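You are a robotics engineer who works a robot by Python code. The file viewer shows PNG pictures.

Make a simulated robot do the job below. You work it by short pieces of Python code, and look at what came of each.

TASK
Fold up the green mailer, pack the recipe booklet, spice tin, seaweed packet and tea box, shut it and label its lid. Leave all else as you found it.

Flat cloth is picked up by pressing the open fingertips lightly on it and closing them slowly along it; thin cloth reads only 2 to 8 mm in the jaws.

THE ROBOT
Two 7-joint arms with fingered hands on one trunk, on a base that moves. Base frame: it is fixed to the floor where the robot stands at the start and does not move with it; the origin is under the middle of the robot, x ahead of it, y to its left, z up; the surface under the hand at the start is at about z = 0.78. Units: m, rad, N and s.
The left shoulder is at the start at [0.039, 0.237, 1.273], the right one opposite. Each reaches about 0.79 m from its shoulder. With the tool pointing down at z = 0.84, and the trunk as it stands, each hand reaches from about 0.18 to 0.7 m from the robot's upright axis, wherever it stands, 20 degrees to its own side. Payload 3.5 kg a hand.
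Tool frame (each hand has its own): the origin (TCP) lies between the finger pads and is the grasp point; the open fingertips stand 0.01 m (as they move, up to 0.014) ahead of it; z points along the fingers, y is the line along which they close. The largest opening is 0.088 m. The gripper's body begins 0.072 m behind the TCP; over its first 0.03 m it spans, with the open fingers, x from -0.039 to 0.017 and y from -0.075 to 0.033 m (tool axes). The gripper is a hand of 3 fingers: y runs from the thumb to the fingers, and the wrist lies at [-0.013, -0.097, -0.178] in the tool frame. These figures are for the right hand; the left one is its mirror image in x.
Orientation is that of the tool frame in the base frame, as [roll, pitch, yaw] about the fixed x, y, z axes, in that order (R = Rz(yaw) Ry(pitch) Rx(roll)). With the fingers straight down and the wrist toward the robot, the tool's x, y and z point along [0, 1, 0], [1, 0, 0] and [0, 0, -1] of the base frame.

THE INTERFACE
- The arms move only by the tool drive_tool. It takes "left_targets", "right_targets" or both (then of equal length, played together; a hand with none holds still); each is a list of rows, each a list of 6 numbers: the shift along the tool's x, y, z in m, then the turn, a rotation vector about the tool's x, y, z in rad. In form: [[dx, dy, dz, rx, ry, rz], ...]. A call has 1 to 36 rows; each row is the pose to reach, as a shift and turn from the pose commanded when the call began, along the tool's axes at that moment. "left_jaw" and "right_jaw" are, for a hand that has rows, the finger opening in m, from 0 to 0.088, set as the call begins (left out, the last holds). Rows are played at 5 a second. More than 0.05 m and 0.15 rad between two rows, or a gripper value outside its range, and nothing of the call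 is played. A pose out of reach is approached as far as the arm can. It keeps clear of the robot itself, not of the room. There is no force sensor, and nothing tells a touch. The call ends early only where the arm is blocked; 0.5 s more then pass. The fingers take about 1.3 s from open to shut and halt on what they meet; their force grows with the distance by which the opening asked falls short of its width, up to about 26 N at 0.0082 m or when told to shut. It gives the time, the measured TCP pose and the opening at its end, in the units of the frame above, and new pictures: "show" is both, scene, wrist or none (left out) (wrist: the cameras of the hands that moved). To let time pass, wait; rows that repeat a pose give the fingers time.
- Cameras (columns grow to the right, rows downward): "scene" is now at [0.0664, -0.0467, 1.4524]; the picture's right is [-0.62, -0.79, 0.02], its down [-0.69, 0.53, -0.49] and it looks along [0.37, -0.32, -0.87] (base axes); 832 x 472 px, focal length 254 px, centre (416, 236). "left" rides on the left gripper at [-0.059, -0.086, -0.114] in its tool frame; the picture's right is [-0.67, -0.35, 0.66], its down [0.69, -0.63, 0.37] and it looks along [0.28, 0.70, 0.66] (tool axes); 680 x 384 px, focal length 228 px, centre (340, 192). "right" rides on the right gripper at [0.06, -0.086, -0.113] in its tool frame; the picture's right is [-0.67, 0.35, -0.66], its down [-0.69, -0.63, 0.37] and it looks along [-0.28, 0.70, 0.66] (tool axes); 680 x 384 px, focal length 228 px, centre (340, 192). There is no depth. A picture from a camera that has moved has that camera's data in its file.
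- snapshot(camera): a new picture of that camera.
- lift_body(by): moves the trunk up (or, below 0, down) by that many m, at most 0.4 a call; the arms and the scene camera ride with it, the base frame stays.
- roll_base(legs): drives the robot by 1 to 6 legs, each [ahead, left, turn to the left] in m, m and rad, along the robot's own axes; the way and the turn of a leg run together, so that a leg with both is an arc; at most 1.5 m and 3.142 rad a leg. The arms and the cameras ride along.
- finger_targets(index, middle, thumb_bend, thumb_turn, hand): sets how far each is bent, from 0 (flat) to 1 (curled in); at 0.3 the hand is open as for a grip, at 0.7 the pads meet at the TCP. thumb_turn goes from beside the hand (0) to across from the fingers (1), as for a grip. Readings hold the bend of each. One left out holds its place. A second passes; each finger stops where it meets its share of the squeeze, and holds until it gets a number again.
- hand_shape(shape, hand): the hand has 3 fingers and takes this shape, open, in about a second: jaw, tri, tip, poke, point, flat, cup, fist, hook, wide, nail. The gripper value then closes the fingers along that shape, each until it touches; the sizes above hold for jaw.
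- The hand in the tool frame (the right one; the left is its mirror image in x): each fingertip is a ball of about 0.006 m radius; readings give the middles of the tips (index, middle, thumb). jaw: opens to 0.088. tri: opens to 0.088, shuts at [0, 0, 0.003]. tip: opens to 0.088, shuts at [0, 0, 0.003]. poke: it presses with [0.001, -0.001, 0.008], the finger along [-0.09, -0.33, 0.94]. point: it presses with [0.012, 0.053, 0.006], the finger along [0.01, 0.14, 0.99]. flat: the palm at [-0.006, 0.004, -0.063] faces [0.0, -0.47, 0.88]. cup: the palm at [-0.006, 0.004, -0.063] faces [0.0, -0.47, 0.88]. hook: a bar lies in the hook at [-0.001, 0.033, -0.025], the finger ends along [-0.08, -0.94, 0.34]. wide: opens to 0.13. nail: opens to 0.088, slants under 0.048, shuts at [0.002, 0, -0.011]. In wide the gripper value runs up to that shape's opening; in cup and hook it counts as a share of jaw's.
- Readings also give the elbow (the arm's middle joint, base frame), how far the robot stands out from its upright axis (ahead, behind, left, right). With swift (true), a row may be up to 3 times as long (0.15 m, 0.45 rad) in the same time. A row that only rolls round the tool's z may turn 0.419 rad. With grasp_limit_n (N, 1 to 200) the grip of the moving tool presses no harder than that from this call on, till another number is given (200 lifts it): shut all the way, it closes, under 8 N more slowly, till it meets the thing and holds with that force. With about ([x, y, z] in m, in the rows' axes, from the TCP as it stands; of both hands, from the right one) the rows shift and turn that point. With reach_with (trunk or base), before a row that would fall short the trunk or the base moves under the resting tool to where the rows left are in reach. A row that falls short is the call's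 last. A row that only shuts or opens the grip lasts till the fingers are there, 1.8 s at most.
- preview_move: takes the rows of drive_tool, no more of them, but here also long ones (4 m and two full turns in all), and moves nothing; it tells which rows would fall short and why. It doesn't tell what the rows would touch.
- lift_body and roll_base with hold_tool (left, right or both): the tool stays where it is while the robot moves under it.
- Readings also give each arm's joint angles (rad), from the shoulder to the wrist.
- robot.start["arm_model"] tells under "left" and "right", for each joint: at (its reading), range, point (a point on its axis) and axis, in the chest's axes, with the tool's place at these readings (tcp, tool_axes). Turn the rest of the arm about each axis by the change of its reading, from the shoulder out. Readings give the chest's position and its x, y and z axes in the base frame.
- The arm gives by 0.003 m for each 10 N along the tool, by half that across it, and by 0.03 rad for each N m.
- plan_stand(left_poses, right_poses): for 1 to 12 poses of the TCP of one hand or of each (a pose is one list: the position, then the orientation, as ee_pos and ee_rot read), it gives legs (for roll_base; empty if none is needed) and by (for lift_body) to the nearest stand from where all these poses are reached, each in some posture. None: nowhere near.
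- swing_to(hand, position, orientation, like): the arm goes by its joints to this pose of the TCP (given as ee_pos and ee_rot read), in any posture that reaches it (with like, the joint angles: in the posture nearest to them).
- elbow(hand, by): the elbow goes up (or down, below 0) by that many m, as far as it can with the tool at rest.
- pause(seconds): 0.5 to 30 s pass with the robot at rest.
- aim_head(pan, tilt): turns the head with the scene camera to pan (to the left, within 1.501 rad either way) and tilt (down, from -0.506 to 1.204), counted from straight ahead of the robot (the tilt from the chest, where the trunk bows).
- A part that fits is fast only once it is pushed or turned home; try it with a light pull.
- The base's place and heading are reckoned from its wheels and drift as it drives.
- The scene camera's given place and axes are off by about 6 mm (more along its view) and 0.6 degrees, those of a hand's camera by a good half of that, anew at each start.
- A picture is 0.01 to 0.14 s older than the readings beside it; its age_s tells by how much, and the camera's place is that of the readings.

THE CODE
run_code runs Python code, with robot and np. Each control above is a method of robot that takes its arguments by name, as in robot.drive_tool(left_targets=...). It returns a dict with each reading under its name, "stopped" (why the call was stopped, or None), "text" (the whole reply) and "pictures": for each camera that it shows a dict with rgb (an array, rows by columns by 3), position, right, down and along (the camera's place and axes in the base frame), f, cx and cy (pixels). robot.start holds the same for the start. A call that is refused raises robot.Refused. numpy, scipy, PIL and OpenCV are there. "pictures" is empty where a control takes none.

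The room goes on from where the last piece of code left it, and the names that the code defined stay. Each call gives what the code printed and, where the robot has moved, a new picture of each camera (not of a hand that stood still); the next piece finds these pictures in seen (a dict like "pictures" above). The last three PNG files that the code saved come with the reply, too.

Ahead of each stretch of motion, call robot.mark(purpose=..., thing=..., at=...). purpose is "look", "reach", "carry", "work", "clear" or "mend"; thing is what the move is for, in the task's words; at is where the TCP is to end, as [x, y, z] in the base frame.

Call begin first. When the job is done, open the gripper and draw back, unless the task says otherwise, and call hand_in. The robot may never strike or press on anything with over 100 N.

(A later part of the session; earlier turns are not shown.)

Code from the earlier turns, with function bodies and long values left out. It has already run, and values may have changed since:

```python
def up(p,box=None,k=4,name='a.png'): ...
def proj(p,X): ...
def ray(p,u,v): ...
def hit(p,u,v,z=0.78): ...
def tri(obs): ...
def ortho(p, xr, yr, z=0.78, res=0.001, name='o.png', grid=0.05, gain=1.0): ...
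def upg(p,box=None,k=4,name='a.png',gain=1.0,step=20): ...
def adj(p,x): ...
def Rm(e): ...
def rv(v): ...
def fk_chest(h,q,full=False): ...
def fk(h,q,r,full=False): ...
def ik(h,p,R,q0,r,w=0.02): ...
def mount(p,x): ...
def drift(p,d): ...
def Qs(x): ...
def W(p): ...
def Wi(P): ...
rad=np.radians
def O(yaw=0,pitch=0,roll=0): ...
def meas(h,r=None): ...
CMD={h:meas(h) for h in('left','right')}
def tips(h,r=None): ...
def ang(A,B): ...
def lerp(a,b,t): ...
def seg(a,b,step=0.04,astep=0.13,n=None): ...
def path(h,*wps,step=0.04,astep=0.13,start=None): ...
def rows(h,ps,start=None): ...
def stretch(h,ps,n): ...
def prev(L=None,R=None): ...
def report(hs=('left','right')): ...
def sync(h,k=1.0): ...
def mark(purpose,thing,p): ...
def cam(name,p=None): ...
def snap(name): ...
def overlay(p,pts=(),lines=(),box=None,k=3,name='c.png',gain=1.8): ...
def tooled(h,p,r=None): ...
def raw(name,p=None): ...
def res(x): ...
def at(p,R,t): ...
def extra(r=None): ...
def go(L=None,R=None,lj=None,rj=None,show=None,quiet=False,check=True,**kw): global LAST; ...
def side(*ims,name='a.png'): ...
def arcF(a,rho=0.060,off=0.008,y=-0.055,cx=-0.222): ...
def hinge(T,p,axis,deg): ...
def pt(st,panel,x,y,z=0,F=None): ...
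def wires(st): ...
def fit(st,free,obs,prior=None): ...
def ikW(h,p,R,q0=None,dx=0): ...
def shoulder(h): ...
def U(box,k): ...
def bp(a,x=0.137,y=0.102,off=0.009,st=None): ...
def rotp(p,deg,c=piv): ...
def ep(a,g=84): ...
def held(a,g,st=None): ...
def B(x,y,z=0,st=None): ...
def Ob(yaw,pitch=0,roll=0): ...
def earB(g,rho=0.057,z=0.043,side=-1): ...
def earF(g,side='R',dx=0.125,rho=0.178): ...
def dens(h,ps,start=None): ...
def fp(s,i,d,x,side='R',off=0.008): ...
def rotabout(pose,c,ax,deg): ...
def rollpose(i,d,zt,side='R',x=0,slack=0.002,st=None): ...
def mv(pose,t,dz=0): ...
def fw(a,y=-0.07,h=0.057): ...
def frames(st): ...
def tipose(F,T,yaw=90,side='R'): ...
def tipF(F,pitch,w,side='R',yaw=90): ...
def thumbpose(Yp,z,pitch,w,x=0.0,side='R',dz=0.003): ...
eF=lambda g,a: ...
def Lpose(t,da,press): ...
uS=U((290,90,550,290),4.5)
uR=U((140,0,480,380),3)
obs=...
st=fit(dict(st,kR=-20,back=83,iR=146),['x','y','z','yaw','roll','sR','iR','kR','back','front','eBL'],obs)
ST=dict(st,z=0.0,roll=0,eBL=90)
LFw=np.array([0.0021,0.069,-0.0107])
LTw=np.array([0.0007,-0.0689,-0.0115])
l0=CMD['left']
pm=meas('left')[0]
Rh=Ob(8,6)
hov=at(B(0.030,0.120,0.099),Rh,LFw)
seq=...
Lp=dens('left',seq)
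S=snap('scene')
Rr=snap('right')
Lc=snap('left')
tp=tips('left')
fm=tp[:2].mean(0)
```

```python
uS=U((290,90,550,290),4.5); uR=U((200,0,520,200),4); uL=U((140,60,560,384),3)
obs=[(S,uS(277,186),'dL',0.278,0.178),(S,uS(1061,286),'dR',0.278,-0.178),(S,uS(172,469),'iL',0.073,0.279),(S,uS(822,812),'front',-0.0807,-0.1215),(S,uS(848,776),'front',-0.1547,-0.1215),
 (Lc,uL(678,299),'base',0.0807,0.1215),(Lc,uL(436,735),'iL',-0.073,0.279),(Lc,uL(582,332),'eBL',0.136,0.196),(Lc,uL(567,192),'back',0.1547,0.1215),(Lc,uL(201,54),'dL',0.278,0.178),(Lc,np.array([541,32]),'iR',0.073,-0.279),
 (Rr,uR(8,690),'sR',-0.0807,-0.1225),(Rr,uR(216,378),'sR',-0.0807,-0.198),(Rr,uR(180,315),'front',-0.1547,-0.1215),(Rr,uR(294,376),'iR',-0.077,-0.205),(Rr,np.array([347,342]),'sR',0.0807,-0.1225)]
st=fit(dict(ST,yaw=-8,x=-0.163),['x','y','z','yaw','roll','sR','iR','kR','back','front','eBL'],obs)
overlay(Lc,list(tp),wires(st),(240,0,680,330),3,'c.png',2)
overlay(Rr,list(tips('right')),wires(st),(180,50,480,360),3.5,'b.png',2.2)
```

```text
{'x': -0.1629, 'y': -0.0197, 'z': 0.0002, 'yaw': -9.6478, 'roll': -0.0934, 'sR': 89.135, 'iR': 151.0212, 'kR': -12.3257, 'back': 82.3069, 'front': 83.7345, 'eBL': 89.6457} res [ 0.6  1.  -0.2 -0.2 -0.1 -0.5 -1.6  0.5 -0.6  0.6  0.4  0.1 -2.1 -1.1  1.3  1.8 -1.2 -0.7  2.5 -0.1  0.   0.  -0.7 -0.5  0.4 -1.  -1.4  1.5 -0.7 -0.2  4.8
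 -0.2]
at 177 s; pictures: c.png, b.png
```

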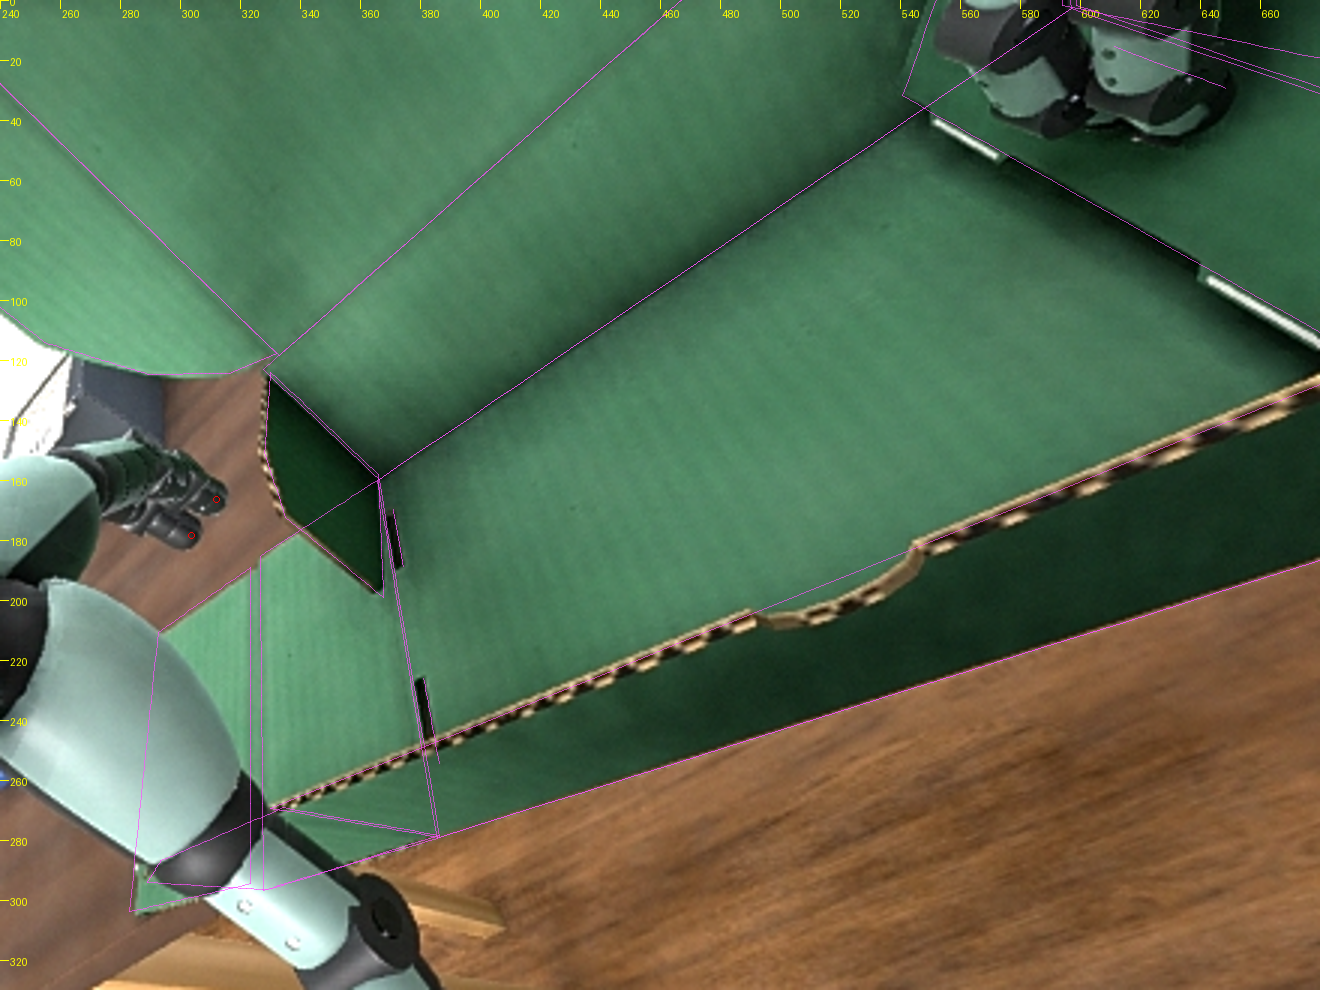

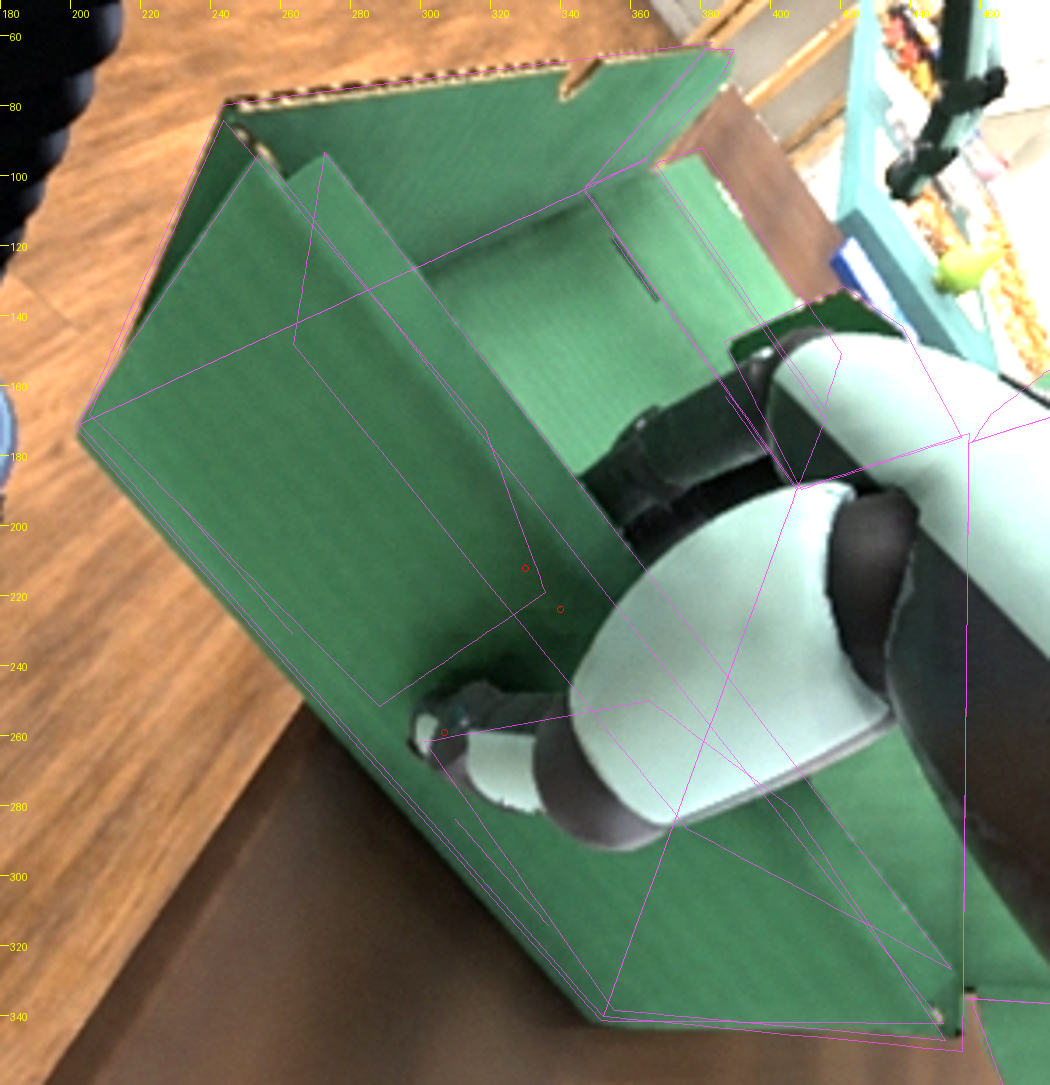

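```python
ST=dict(st,z=0.0,roll=0)
sync('left',0.8)
LFw=np.array([0.0023,0.070,-0.0115]); LTw=np.array([-0.001,-0.070,-0.0127])
e1=pt(ST,'eBL',0.147,0.12+0.057); Qb=rv([0,0,rad(ST['yaw'])]); print('edge',Qb.T@(e1-B(0,0,0)))
Rh=Ob(8,4)
seq=[at(B(0.031,0.1205,0.097),Ob(9,5),LFw),at(B(0.032,0.1205,0.085),Rh,LFw),at(B(0.032,0.1205,0.0755),Rh,LFw)]
Lp=dens('left',seq); print(len(Lp))
for p,R in Lp: print(np.round(Qb.T@(p+R@LTw-B(0,0,0)),3),np.round(Qb.T@(p+R@LFw-B(0,0,0)),3))
mark('reach','green mailer: front wall and left back ear',Lp[-1][0])
go(L=Lp); report(['right'])
S=snap('scene'); Rr=snap('right'); Lc=snap('left')
tp=tips('left'); print(np.round((tp-B(0,0,0))@Qb,4))
overlay(Rr,list(tp),wires(ST),(280,0,520,200),5,'b.png',2.0)
overlay(Lc,list(tp),wires(ST),(200,60,500,384),3.5,'c.png',2)
```

```text
edge [0.0331 0.1204 0.0733]
4
[-0.124  0.083  0.086] [0.01  0.12  0.099]
[-0.106  0.095  0.086] [0.031 0.12  0.097]
[-0.106  0.098  0.076] [0.032 0.12  0.085]
[-0.106  0.098  0.067] [0.032 0.12  0.076]
NOTE ["left joints allow a turn about the tool's z of: [3.84, -0.349]"]
t 177.9
left tcp [-0.1821  0.0943  0.0608] err mm [-1.9  0.8  1.7] rot [-0.1  0.2 -0.3] open 0.1297 wide [0.13, 0.15, 0.0, 1.0]
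   tipsW [[-0.1129, 0.0875, 0.0776], [-0.1129, 0.101, 0.076], [-0.2541, 0.0967, 0.0697]] tool [[-0.0044, 0.0703, -0.0122], [0.0091, 0.0698, -0.0107], [-0.0001, -0.0713, -0.0136]] q [1.286, 0.808, -1.611, 2.267, 0.96, -1.822, 2.449]
right tcp [-0.1826 -0.1292  0.0359] err mm [ 0.   0.2 -1.1] rot [ 0.3 -0.3 -0.6] open 0.0266 jaw [0.55, 0.55, 0.59, 1.0]
   tipsW [[-0.188, -0.1076, 0.0343], [-0.1737, -0.1073, 0.035], [-0.1837, -0.1466, 0.0326]] tool [[0.0055, 0.0213, 0.0032], [-0.0088, 0.0218, 0.0026], [0.001, -0.0177, 0.002]] q [0.365, 0.452, -0.218, 1.899, 1.791, -1.937, -0.326]
[[ 0.0313  0.1141  0.0776]
 [ 0.0291  0.1274  0.076 ]
 [-0.1094  0.0994  0.0697]]
at 178 s; pictures: scene, left, b.png, c.png
```

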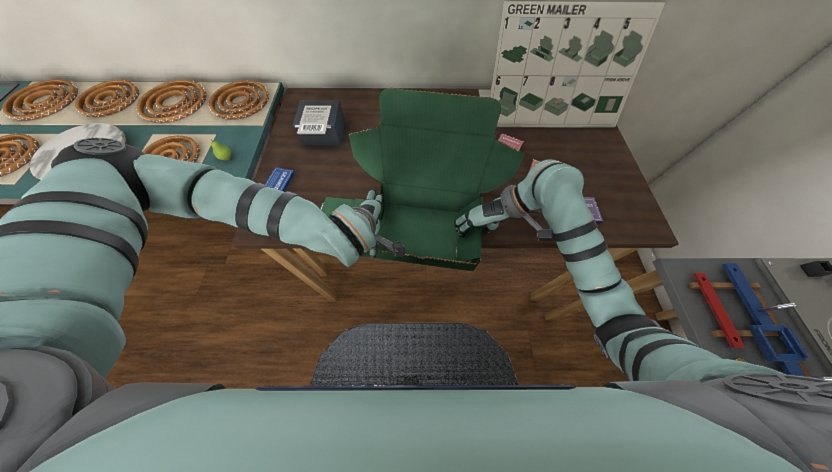

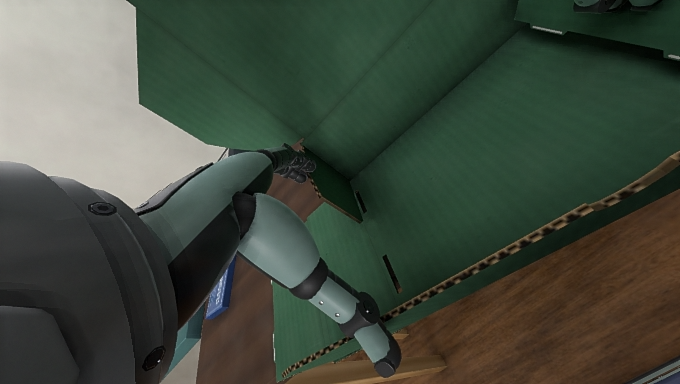

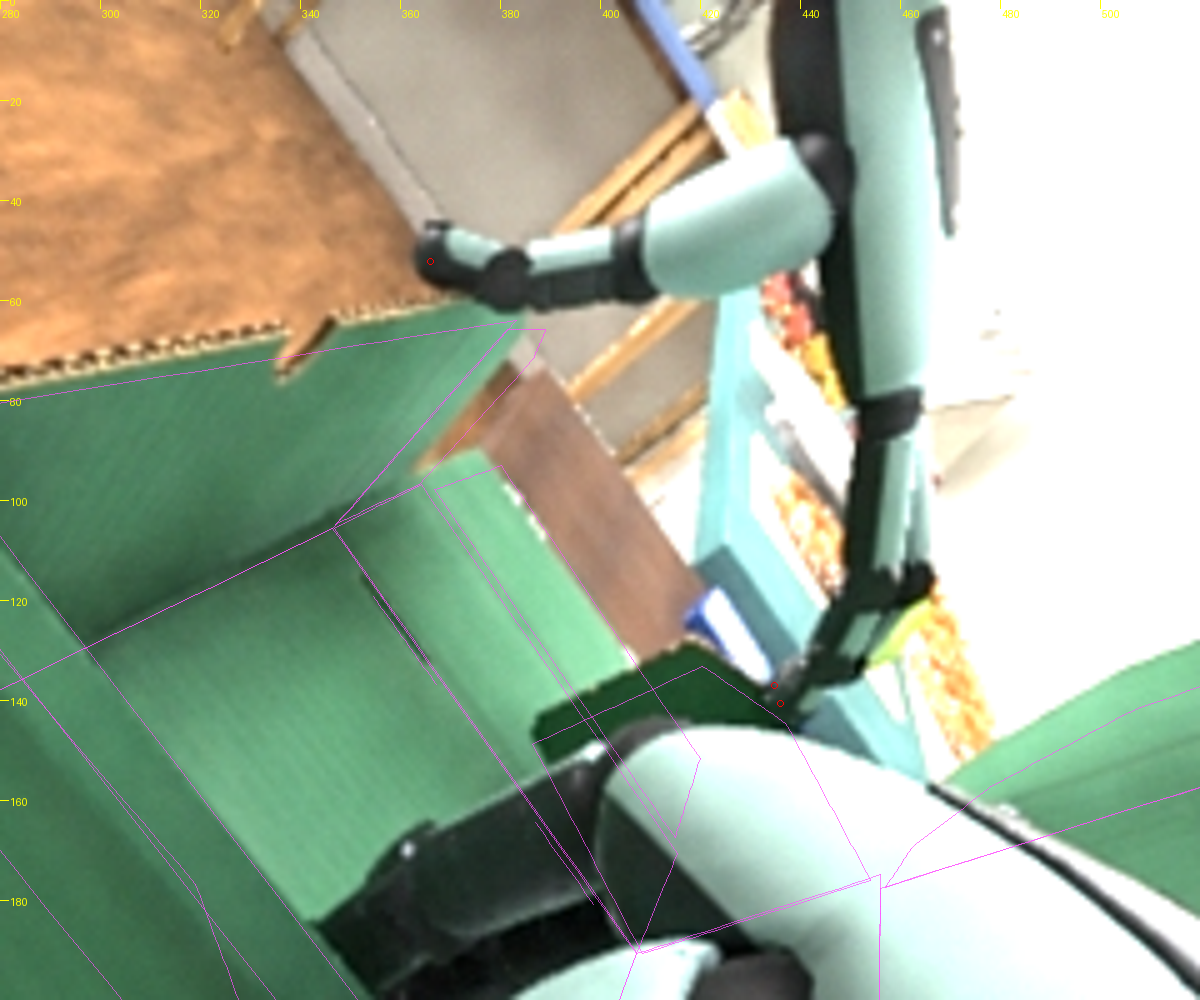

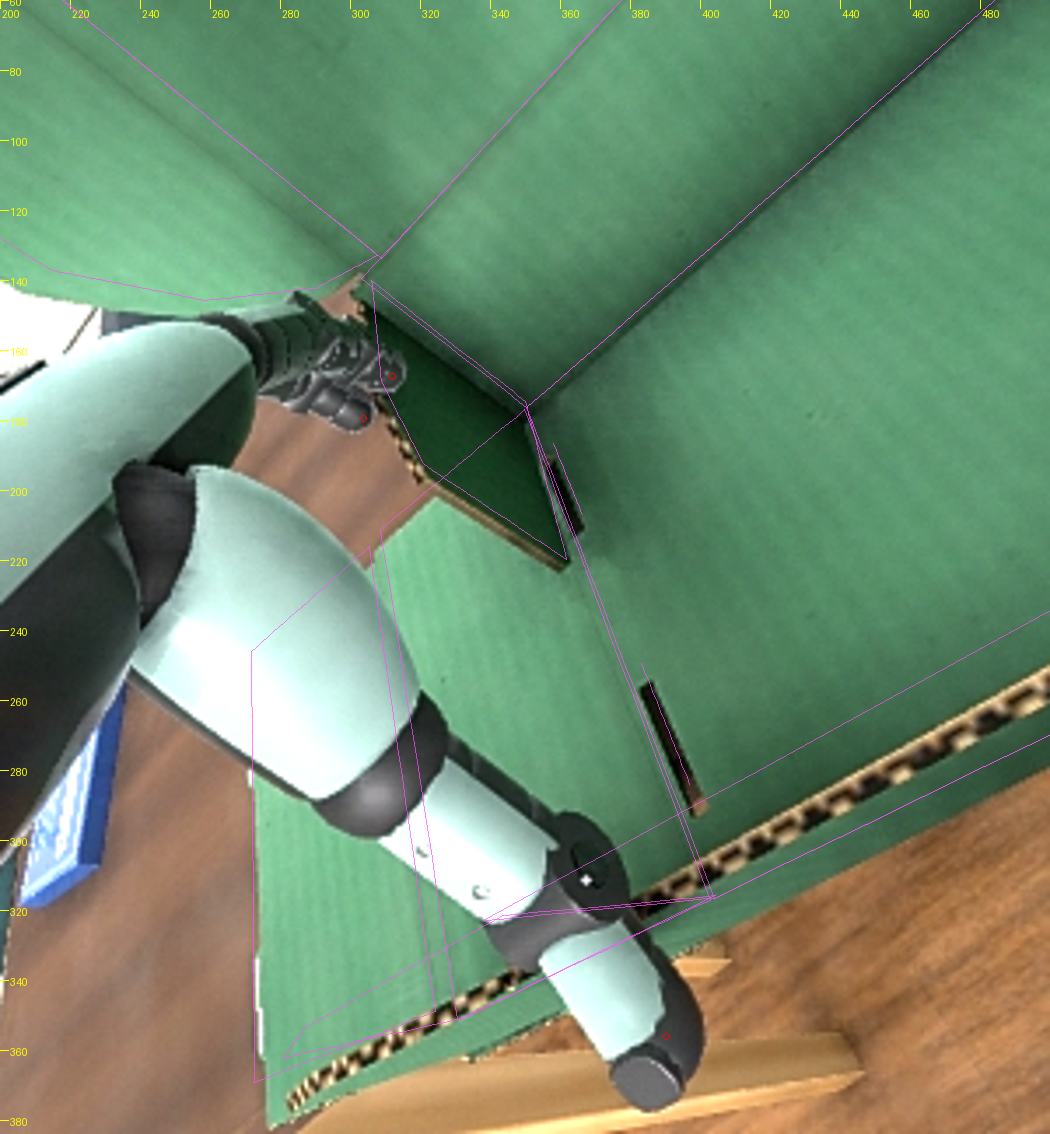

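```python
def repitch(h,pivot_tool_old,pivot_tool_new,dp,shift=(0,0,0)):
    p,R=CMD[h]; P=p+R@np.asarray(pivot_tool_old)+shift; R2=R@rv([rad(dp),0,0])
    if (R2[2,1]-R[2,1])*dp<0: R2=R@rv([-rad(dp),0,0])
    return at(P,R2,np.asarray(pivot_tool_new))
r1=repitch('right',[0,-0.0177,0.002],[0,-0.0245,0.002],9,(0,0,-0.002))
l1=at(B(0.020,0.1205,0.065),Ob(8,-1),np.array([0.0023,0.0595,-0.004]))
print(r1[0],CMD['right'][0],l1[0],CMD['left'][0])
Rp=[lerp(CMD['right'],r1,t) for t in (0.6,1,1)]; Lp=[lerp(CMD['left'],l1,t) for t in (0.5,1,1)]
mark('work','green mailer: both walls upright',l1[0])
go(L=Lp,R=Rp,lj=0.107,rj=0.036)
S=snap('scene'); Rr=snap('right'); Lc=snap('left')
tp=tips('left'); print(np.round((tp-B(0,0,0))@Qb,4))
st=dict(ST,front=90,back=90,iR=135,kR=0)
overlay(S,list(tp),wires(st),(290,70,550,290),4.5,'a.png',1.8)
overlay(Rr,list(tp),wires(st),(170,0,520,370),3,'b.png',2.0)
overlay(Lc,list(tp),wires(st),(200,60,500,384),3.5,'c.png',2)
```

```text
[-0.1827 -0.1234  0.0392] [-0.1826 -0.1294  0.037 ] [-0.1826  0.0952  0.062 ] [-0.1802  0.0934  0.0591]
NOTE ["left joints allow a turn about the tool's z of: [1.396, -0.349]", "right joints allow a turn about the tool's z of: [1.745, -3.665]"]
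t 179.0
left tcp [-0.1825  0.0946  0.0624] err mm [ 0.1 -0.5  0.4] rot [-0.3 -0.3 -0.4] open 0.1179 wide [0.21, 0.21, 0.02, 1.0]
   tipsW [[-0.1204, 0.0869, 0.069], [-0.1182, 0.1012, 0.0677], [-0.2446, 0.0961, 0.068]] tool [[-0.0055, 0.0623, -0.0074], [0.0088, 0.064, -0.0062], [-0.0007, -0.0622, -0.0048]] q [1.309, 0.827, -1.587, 2.255, 1.042, -1.759, 2.388]
right tcp [-0.1842 -0.1229  0.0395] err mm [-1.6  0.6  0.3] rot [-0.2 -0.2 -0. ] open 0.0386 jaw [0.5, 0.51, 0.55, 1.0]
   tipsW [[-0.1898, -0.0951, 0.0426], [-0.1746, -0.0961, 0.0428], [-0.1856, -0.145, 0.032]] tool [[0.0054, 0.0278, 0.0031], [-0.0097, 0.0268, 0.0027], [0.0015, -0.0232, 0.0024]] q [0.326, 0.421, -0.155, 1.857, 1.873, -1.883, -0.452]
[[ 0.0241  0.1123  0.069 ]
 [ 0.0238  0.1267  0.0677]
 [-0.1     0.1005  0.068 ]]
at 179 s; pictures: scene, right, left, a.png, b.png, c.png
```

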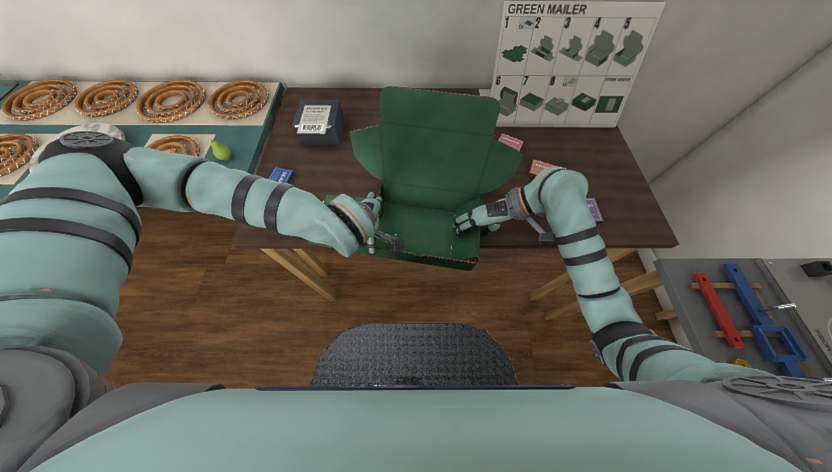

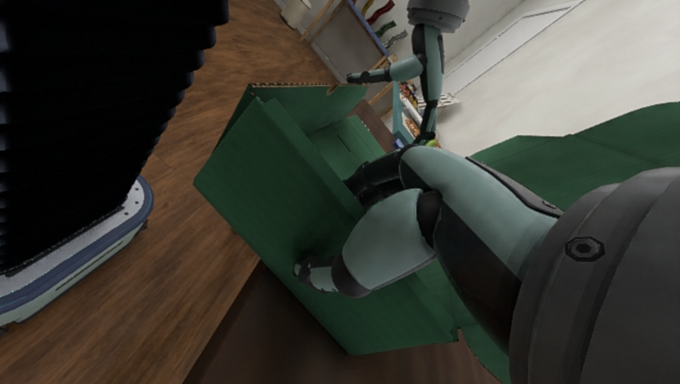

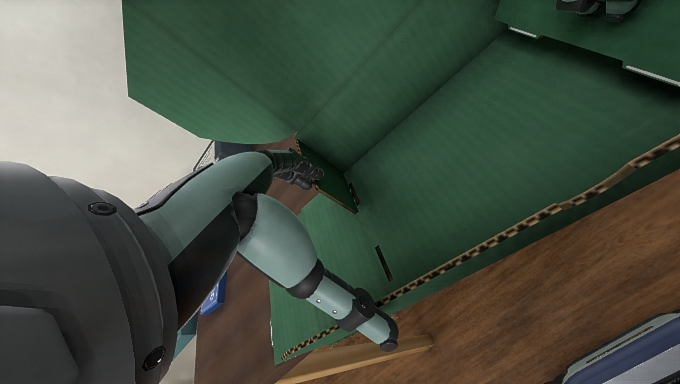

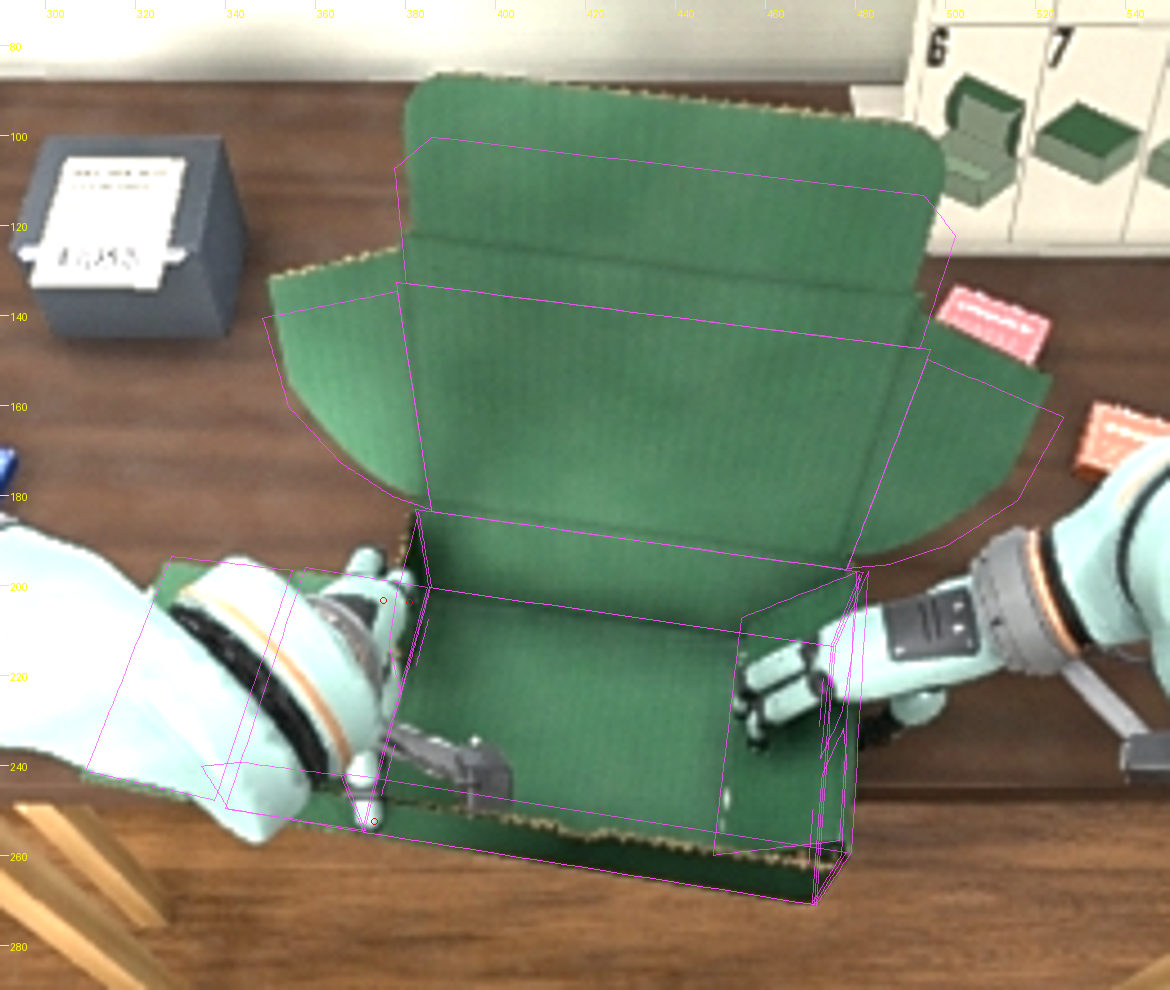

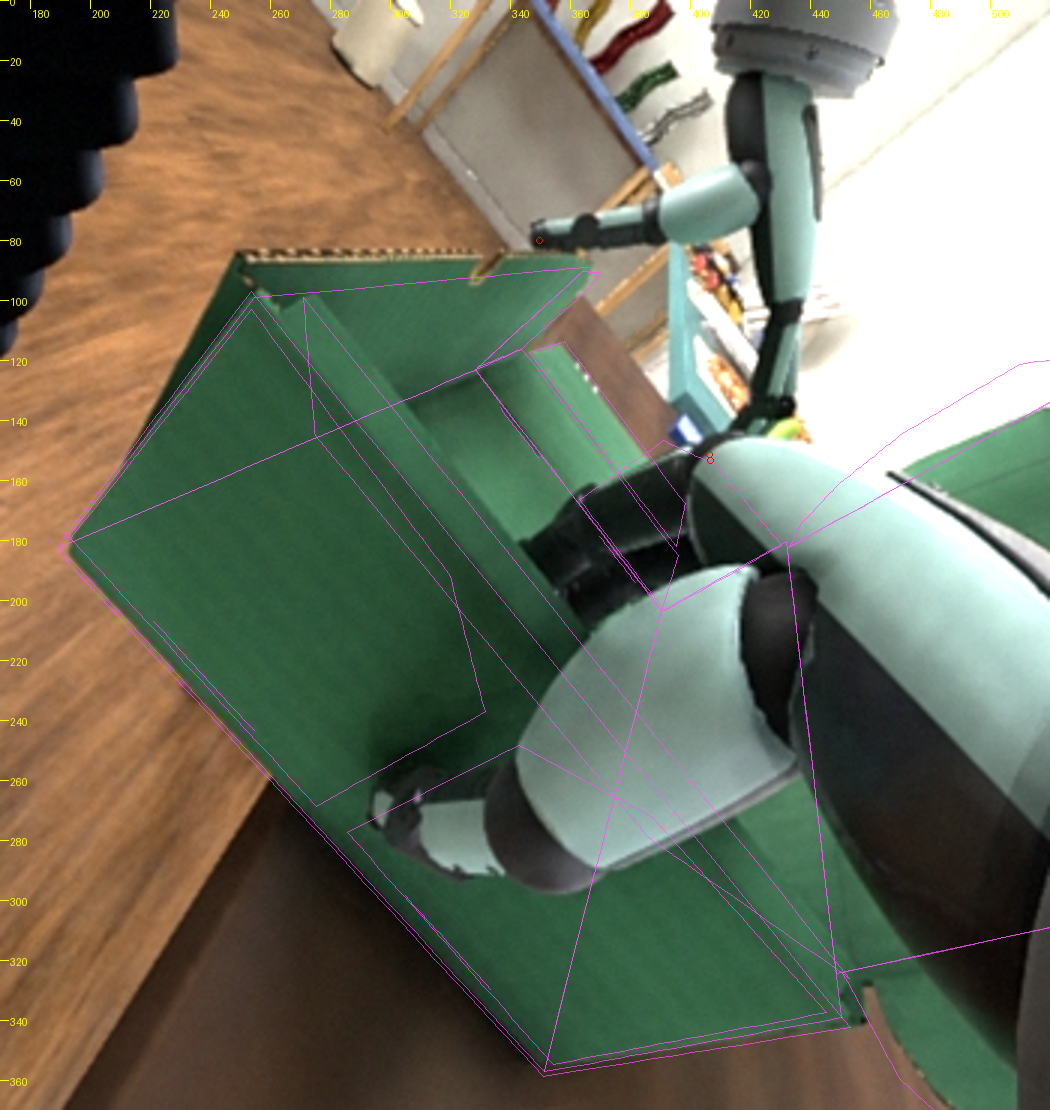

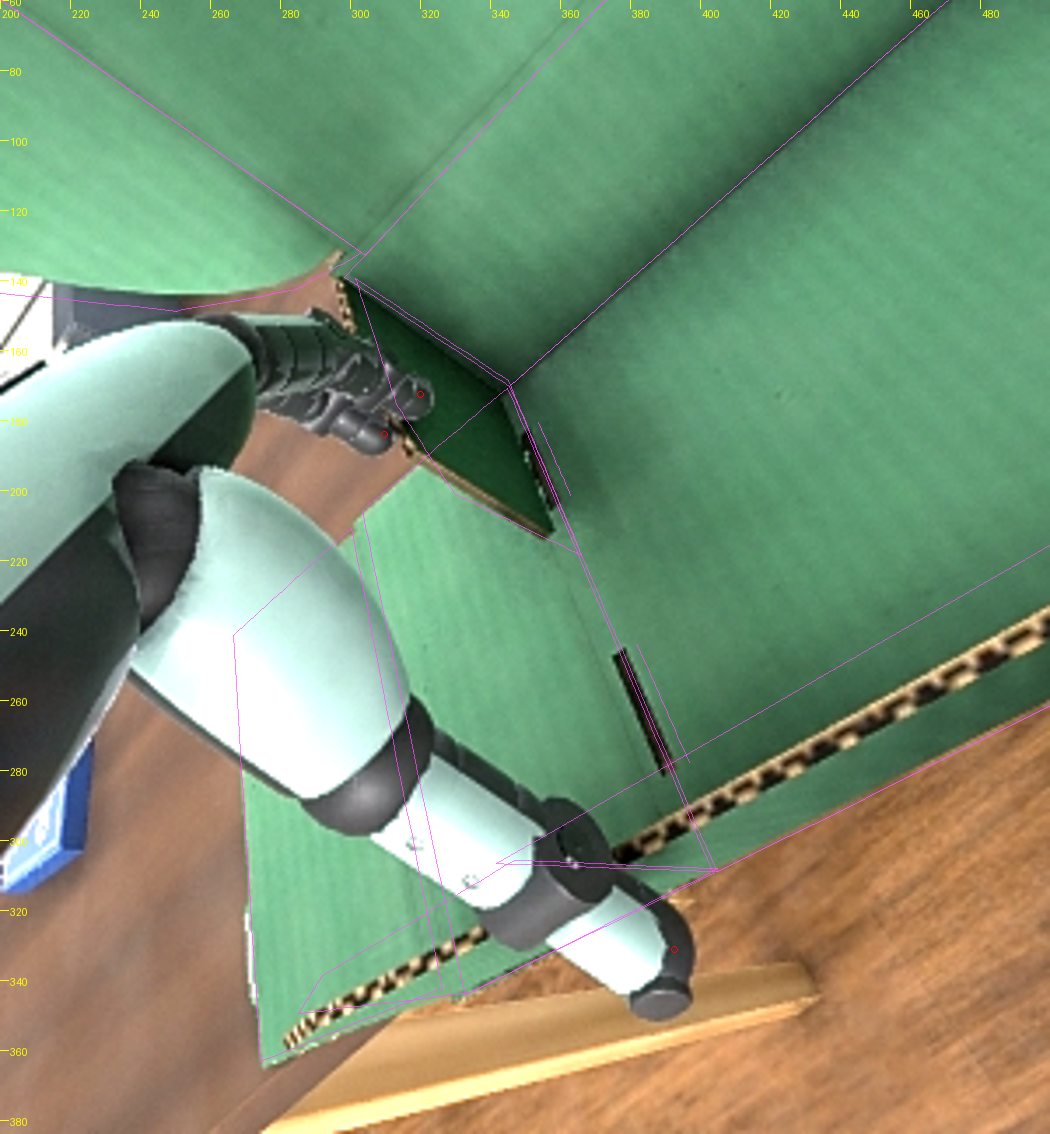

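```python
LAST=robot.snapshot(camera='left'); report()
uS=U((290,70,550,290),4.5); uR=U((170,0,520,370),3); uL=U((200,60,500,384),3.5)
obs=[(S,uS(268,277),'dL',0.278,0.178),(S,uS(1051,376),'dR',0.278,-0.178),(S,uS(168,561),'iL',0.073,0.279),(S,uS(815,905),'front',-0.0807,-0.1215),(S,uS(840,868),'front',-0.1547,-0.1215),
 (Lc,uL(503,388),'base',0.0807,0.1215),(Lc,uL(261,1068),'iL',-0.073,0.279),(Lc,uL(412,452),'eBL',0.136,0.196),(Lc,uL(336,274),'back',0.1547,0.1215),(Lc,np.array([128,96]),'dL',0.278,0.178),(Lc,np.array([497,20]),'iR',0.073,-0.279),(Lc,uL(622,652),'base',-0.026,0.117),(Lc,uL(285,1045),'eFL',-0.149,0.172),
 (Rr,uR(68,550),'sR',-0.0807,-0.1225),(Rr,uR(256,291),'sR',-0.0807,-0.198),(Rr,uR(238,252),'front',-0.1547,-0.1215),(Rr,uR(315,297),'iR',-0.077,-0.205),(Rr,uR(545,1066),'sR',0.0807,-0.1225)]
st=fit(dict(ST,iR=138),['x','y','z','yaw','roll','sR','iR','kR','back','front','eBL'],obs)
Qb=rv([0,0,rad(st['yaw'])]); print(np.round((tips('left')-B(0,0,0,st))@Qb,4))
upg(Lc,(270,125,370,225),10,'c.png',2.5,10)
```

```text
Traceback (most recent call last):
  File "code114", line 2, in <module>
    LAST=robot.snapshot(camera='left'); report()
                                        ~~~~~~^^
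  File "code10", line 44, in report
    p,R=meas(h); e=Rot.from_matrix(R@CMD[h][1].T).as_rotvec()
        ~~~~^^^
  File "code10", line 12, in meas
    r=r or LAST; return Wi(r[h+'_ee_pos']),RB.T@Rm(r[h+'_ee_rot'])
                           ~^^^^^^^^^^^^^
KeyError: 'left_ee_pos'
at 179 s; pictures: none, as the robot has not moved
```

```python
LAST=robot.pause(seconds=0.5); report()
uS=U((290,70,550,290),4.5); uR=U((170,0,520,370),3); uL=U((200,60,500,384),3.5)
obs=[(S,uS(268,277),'dL',0.278,0.178),(S,uS(1051,376),'dR',0.278,-0.178),(S,uS(168,561),'iL',0.073,0.279),(S,uS(815,905),'front',-0.0807,-0.1215),(S,uS(840,868),'front',-0.1547,-0.1215),
 (Lc,uL(503,388),'base',0.0807,0.1215),(Lc,uL(261,1068),'iL',-0.073,0.279),(Lc,uL(412,452),'eBL',0.136,0.196),(Lc,uL(336,274),'back',0.1547,0.1215),(Lc,np.array([128,96]),'dL',0.278,0.178),(Lc,np.array([497,20]),'iR',0.073,-0.279),(Lc,uL(622,652),'base',-0.026,0.117),(Lc,uL(285,1045),'eFL',-0.149,0.172),
 (Rr,uR(68,550),'sR',-0.0807,-0.1225),(Rr,uR(256,291),'sR',-0.0807,-0.198),(Rr,uR(238,252),'front',-0.1547,-0.1215),(Rr,uR(315,297),'iR',-0.077,-0.205),(Rr,uR(545,1066),'sR',0.0807,-0.1225)]
st=fit(dict(ST,iR=138),['x','y','z','yaw','roll','sR','iR','kR','back','front','eBL'],obs)
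Qb=rv([0,0,rad(st['yaw'])]); print(np.round((tips('left')-B(0,0,0,st))@Qb,4))
upg(Lc,(270,125,370,225),10,'c.png',2.5,10)
```

```text
left tcp [-0.1822  0.0945  0.0622] err mm [ 0.4 -0.7  0.2] rot [-0.3 -0.3 -0.4] open 0.1147 wide [0.24, 0.22, 0.0, 1.0]
   tipsW [[-0.1222, 0.0871, 0.0666], [-0.1195, 0.1015, 0.0663], [-0.2405, 0.0969, 0.067]] tool [[-0.0052, 0.0602, -0.0051], [0.0092, 0.0624, -0.0049], [0.0004, -0.0584, -0.0041]] q [1.309, 0.827, -1.587, 2.255, 1.042, -1.761, 2.388]
right tcp [-0.184  -0.1231  0.039 ] err mm [-1.3  0.4 -0.2] rot [-0.2 -0.2 -0. ] open 0.0342 jaw [0.53, 0.54, 0.57, 1.0]
   tipsW [[-0.1901, -0.0975, 0.0413], [-0.174, -0.0989, 0.0411], [-0.1848, -0.1401, 0.0331]] tool [[0.006, 0.0255, 0.0034], [-0.0101, 0.024, 0.0033], [0.0009, -0.0179, 0.002]] q [0.325, 0.421, -0.155, 1.857, 1.871, -1.883, -0.454]
{'x': -0.1624, 'y': -0.016, 'z': 0.0012, 'yaw': -9.405, 'roll': 0.2068, 'sR': 87.6245, 'iR': 143.1299, 'kR': -0.1532, 'back': 82.7696, 'front': 83.5675, 'eBL': 92.275} res [ 0.5  0.6  0.4 -0.2 -1.1 -1.3 -1.5 -0.6 -0.3 -0.2 -1.2  1.4 -3.8  1.1  1.2  1.3 -1.9 -1.9  0.2 -1.4 -0.1 -0.7  0.4  0.   7.3 -2.2  1.7 -2.5  1.5 -0.1 -1.3
  0.4 -1.3 -0.   2.  -2.1]
[[ 0.0228  0.1083  0.0654]
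 [ 0.0232  0.1229  0.0651]
 [-0.0955  0.0987  0.0658]]
at 180 s; pictures: scene, right, left, c.png
```

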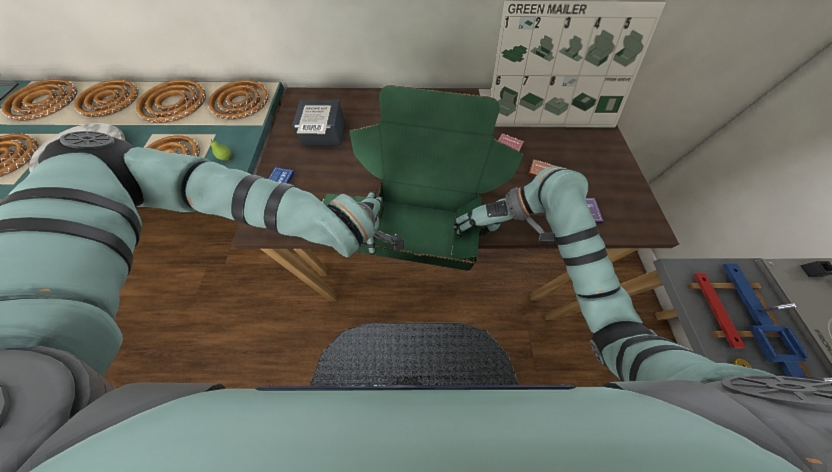

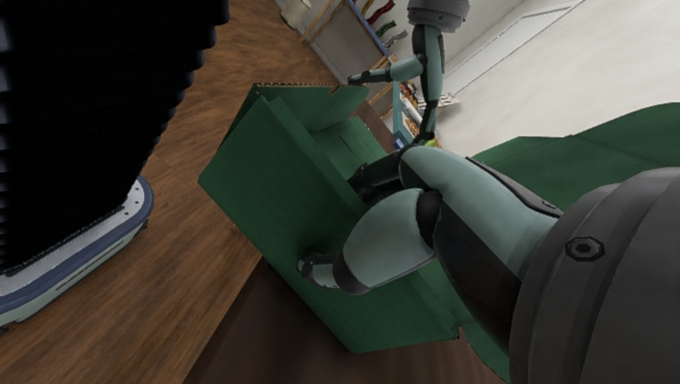

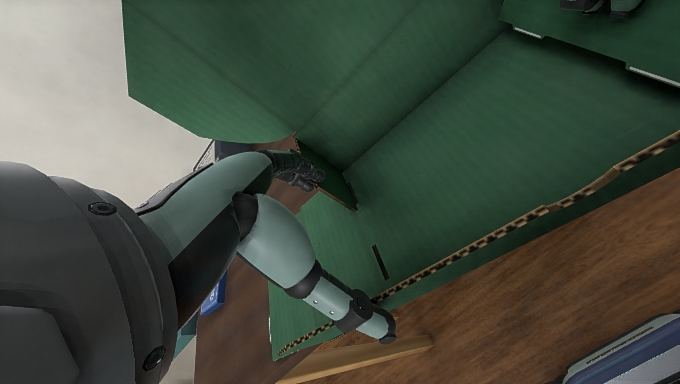

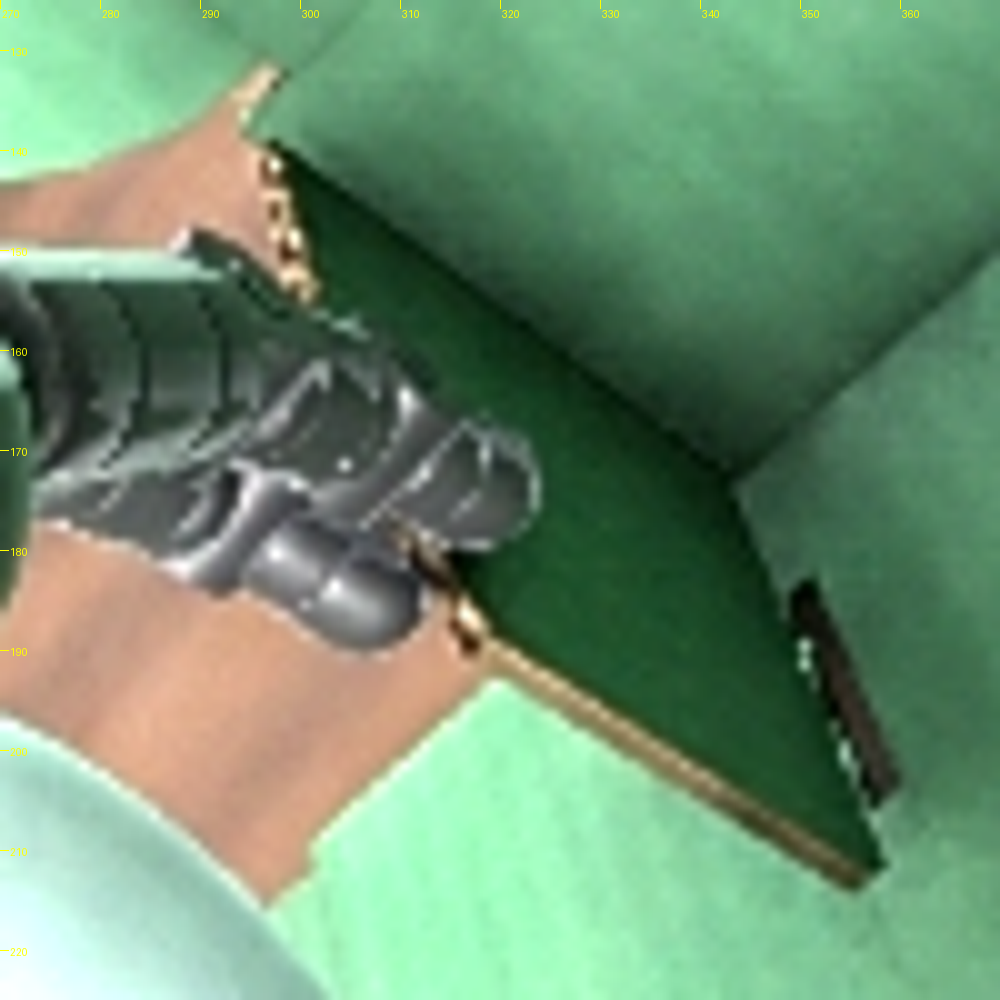

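```python
S=snap('scene'); Rr=snap('right'); Lc=snap('left')
overlay(Lc,list(tips('left')),wires(st),(240,100,520,384),4,'c.png',2.2)
overlay(S,list(tips('left')),wires(st),(290,70,550,290),4.5,'a.png',1.8)
```

```text
at 180 s; pictures: c.png, a.png
```

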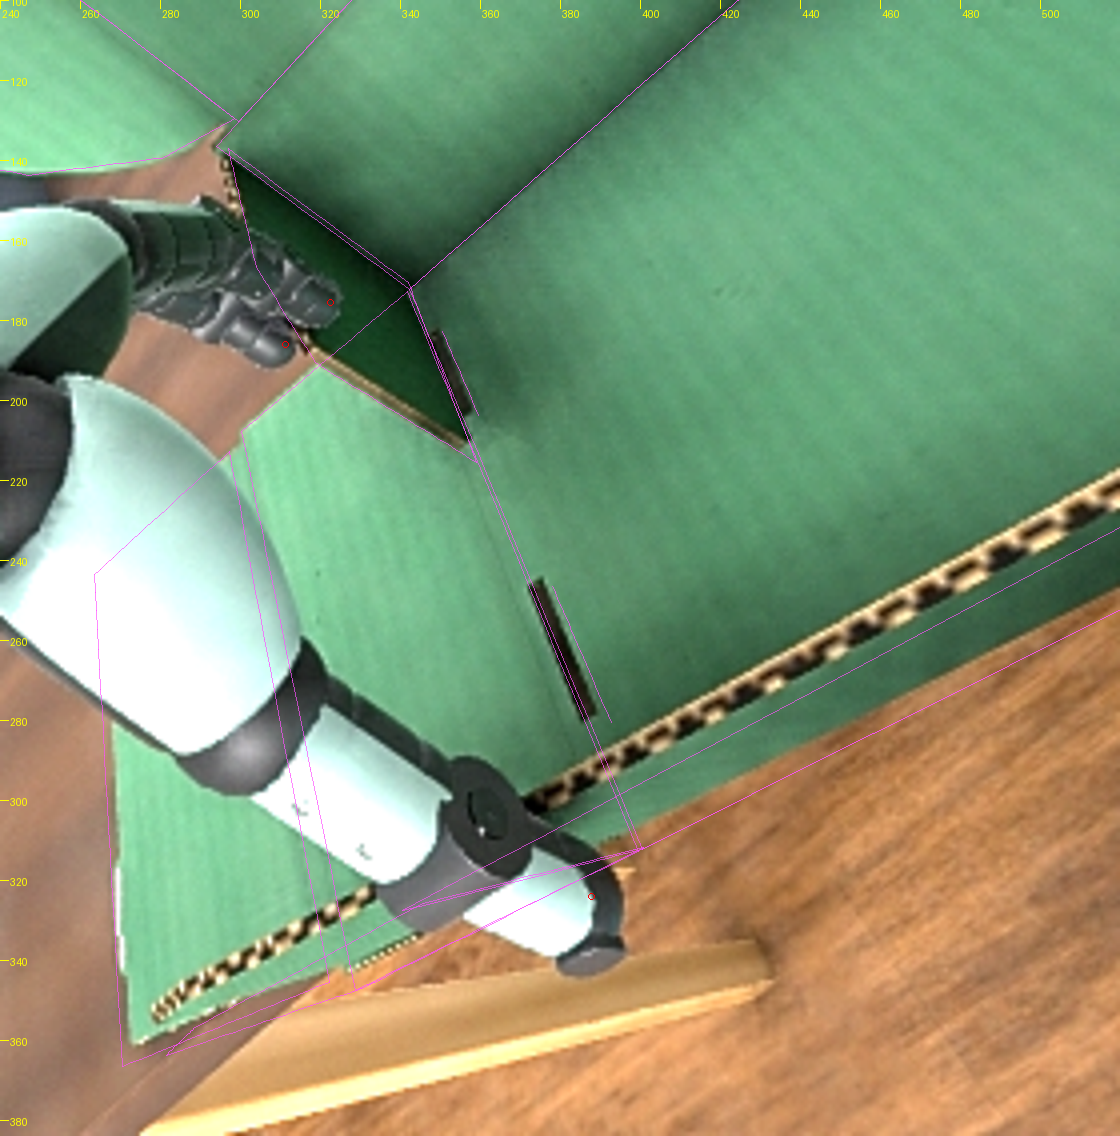

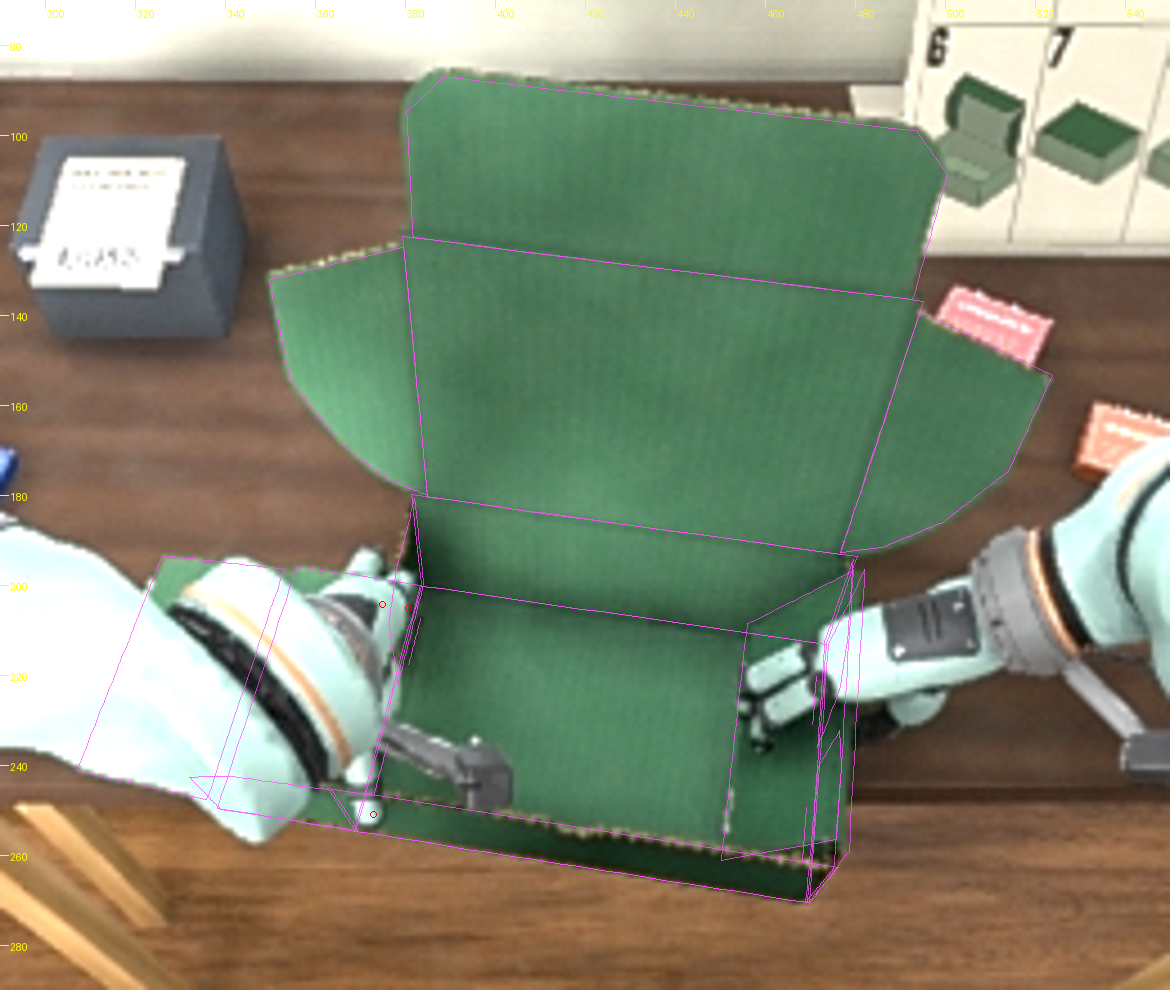

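```python
ST=dict(st,roll=0,z=0.001); Qb=rv([0,0,rad(ST['yaw'])])
LIw=np.array([-0.0044,0.0703,-0.0122])
sync('left',0.7)
seq=[at(B(0.038,0.110,0.082),Ob(8,3),LIw),at(B(0.0445,0.1175,0.088),Ob(8,4.5),LIw),at(B(0.0445,0.118,0.086),Ob(8,4),LIw)]
for p,R in seq: print(np.round(Qb.T@(p+R@LTw-B(0,0,0)),4))
mark('mend','green mailer: left back ear',seq[-1][0])
go(L=seq,lj=0.13); report(['right'])
S=snap('scene'); Rr=snap('right'); Lc=snap('left')
tp=tips('left'); print(np.round((tp-B(0,0,0))@Qb,4))
overlay(Lc,list(tp),wires(ST)+[[tp[0],tp[0]-[0,0,0.02]]],(270,120,390,240),9,'c.png',2.2)
overlay(Lc,list(tp),wires(ST),(240,100,520,384),4,'b.png',2.2)
overlay(S,list(tp),wires(ST),(340,160,420,270),9,'a.png',1.6)
```

```text
[-0.1012  0.0939  0.0752]
[-0.0945  0.1014  0.0775]
[-0.0946  0.1019  0.0767]
NOTE ["left joints allow a turn about the tool's z of: [3.84, -0.349]"]
t 181.3
left tcp [-0.1692  0.1001  0.0703] err mm [-0.8  0.8  0.4] rot [-0.  -0.2 -0.2] open 0.1292 wide [0.13, 0.15, 0.0, 1.0]
   tipsW [[-0.1004, 0.0937, 0.0881], [-0.0985, 0.1075, 0.0866], [-0.2409, 0.1024, 0.0785]] tool [[-0.0045, 0.07, -0.0128], [0.0094, 0.0714, -0.0112], [0.0004, -0.071, -0.0134]] q [1.325, 0.843, -1.607, 2.269, 0.974, -1.787, 2.426]
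right tcp [-0.1842 -0.1227  0.0392] err mm [-1.6  0.8 -0. ] rot [-0.2 -0.2 -0. ] open 0.0346 jaw [0.52, 0.54, 0.56, 1.0]
   tipsW [[-0.1896, -0.0969, 0.0425], [-0.1743, -0.0985, 0.0413], [-0.1859, -0.1426, 0.033]] tool [[0.0052, 0.0259, 0.0025], [-0.0101, 0.024, 0.0033], [0.0018, -0.0208, 0.0016]] q [0.326, 0.422, -0.154, 1.862, 1.874, -1.883, -0.449]
[[ 0.0432  0.1183  0.0871]
 [ 0.0428  0.1323  0.0856]
 [-0.0968  0.104   0.0775]]
at 181 s; pictures: scene, left, c.png, b.png, a.png
```

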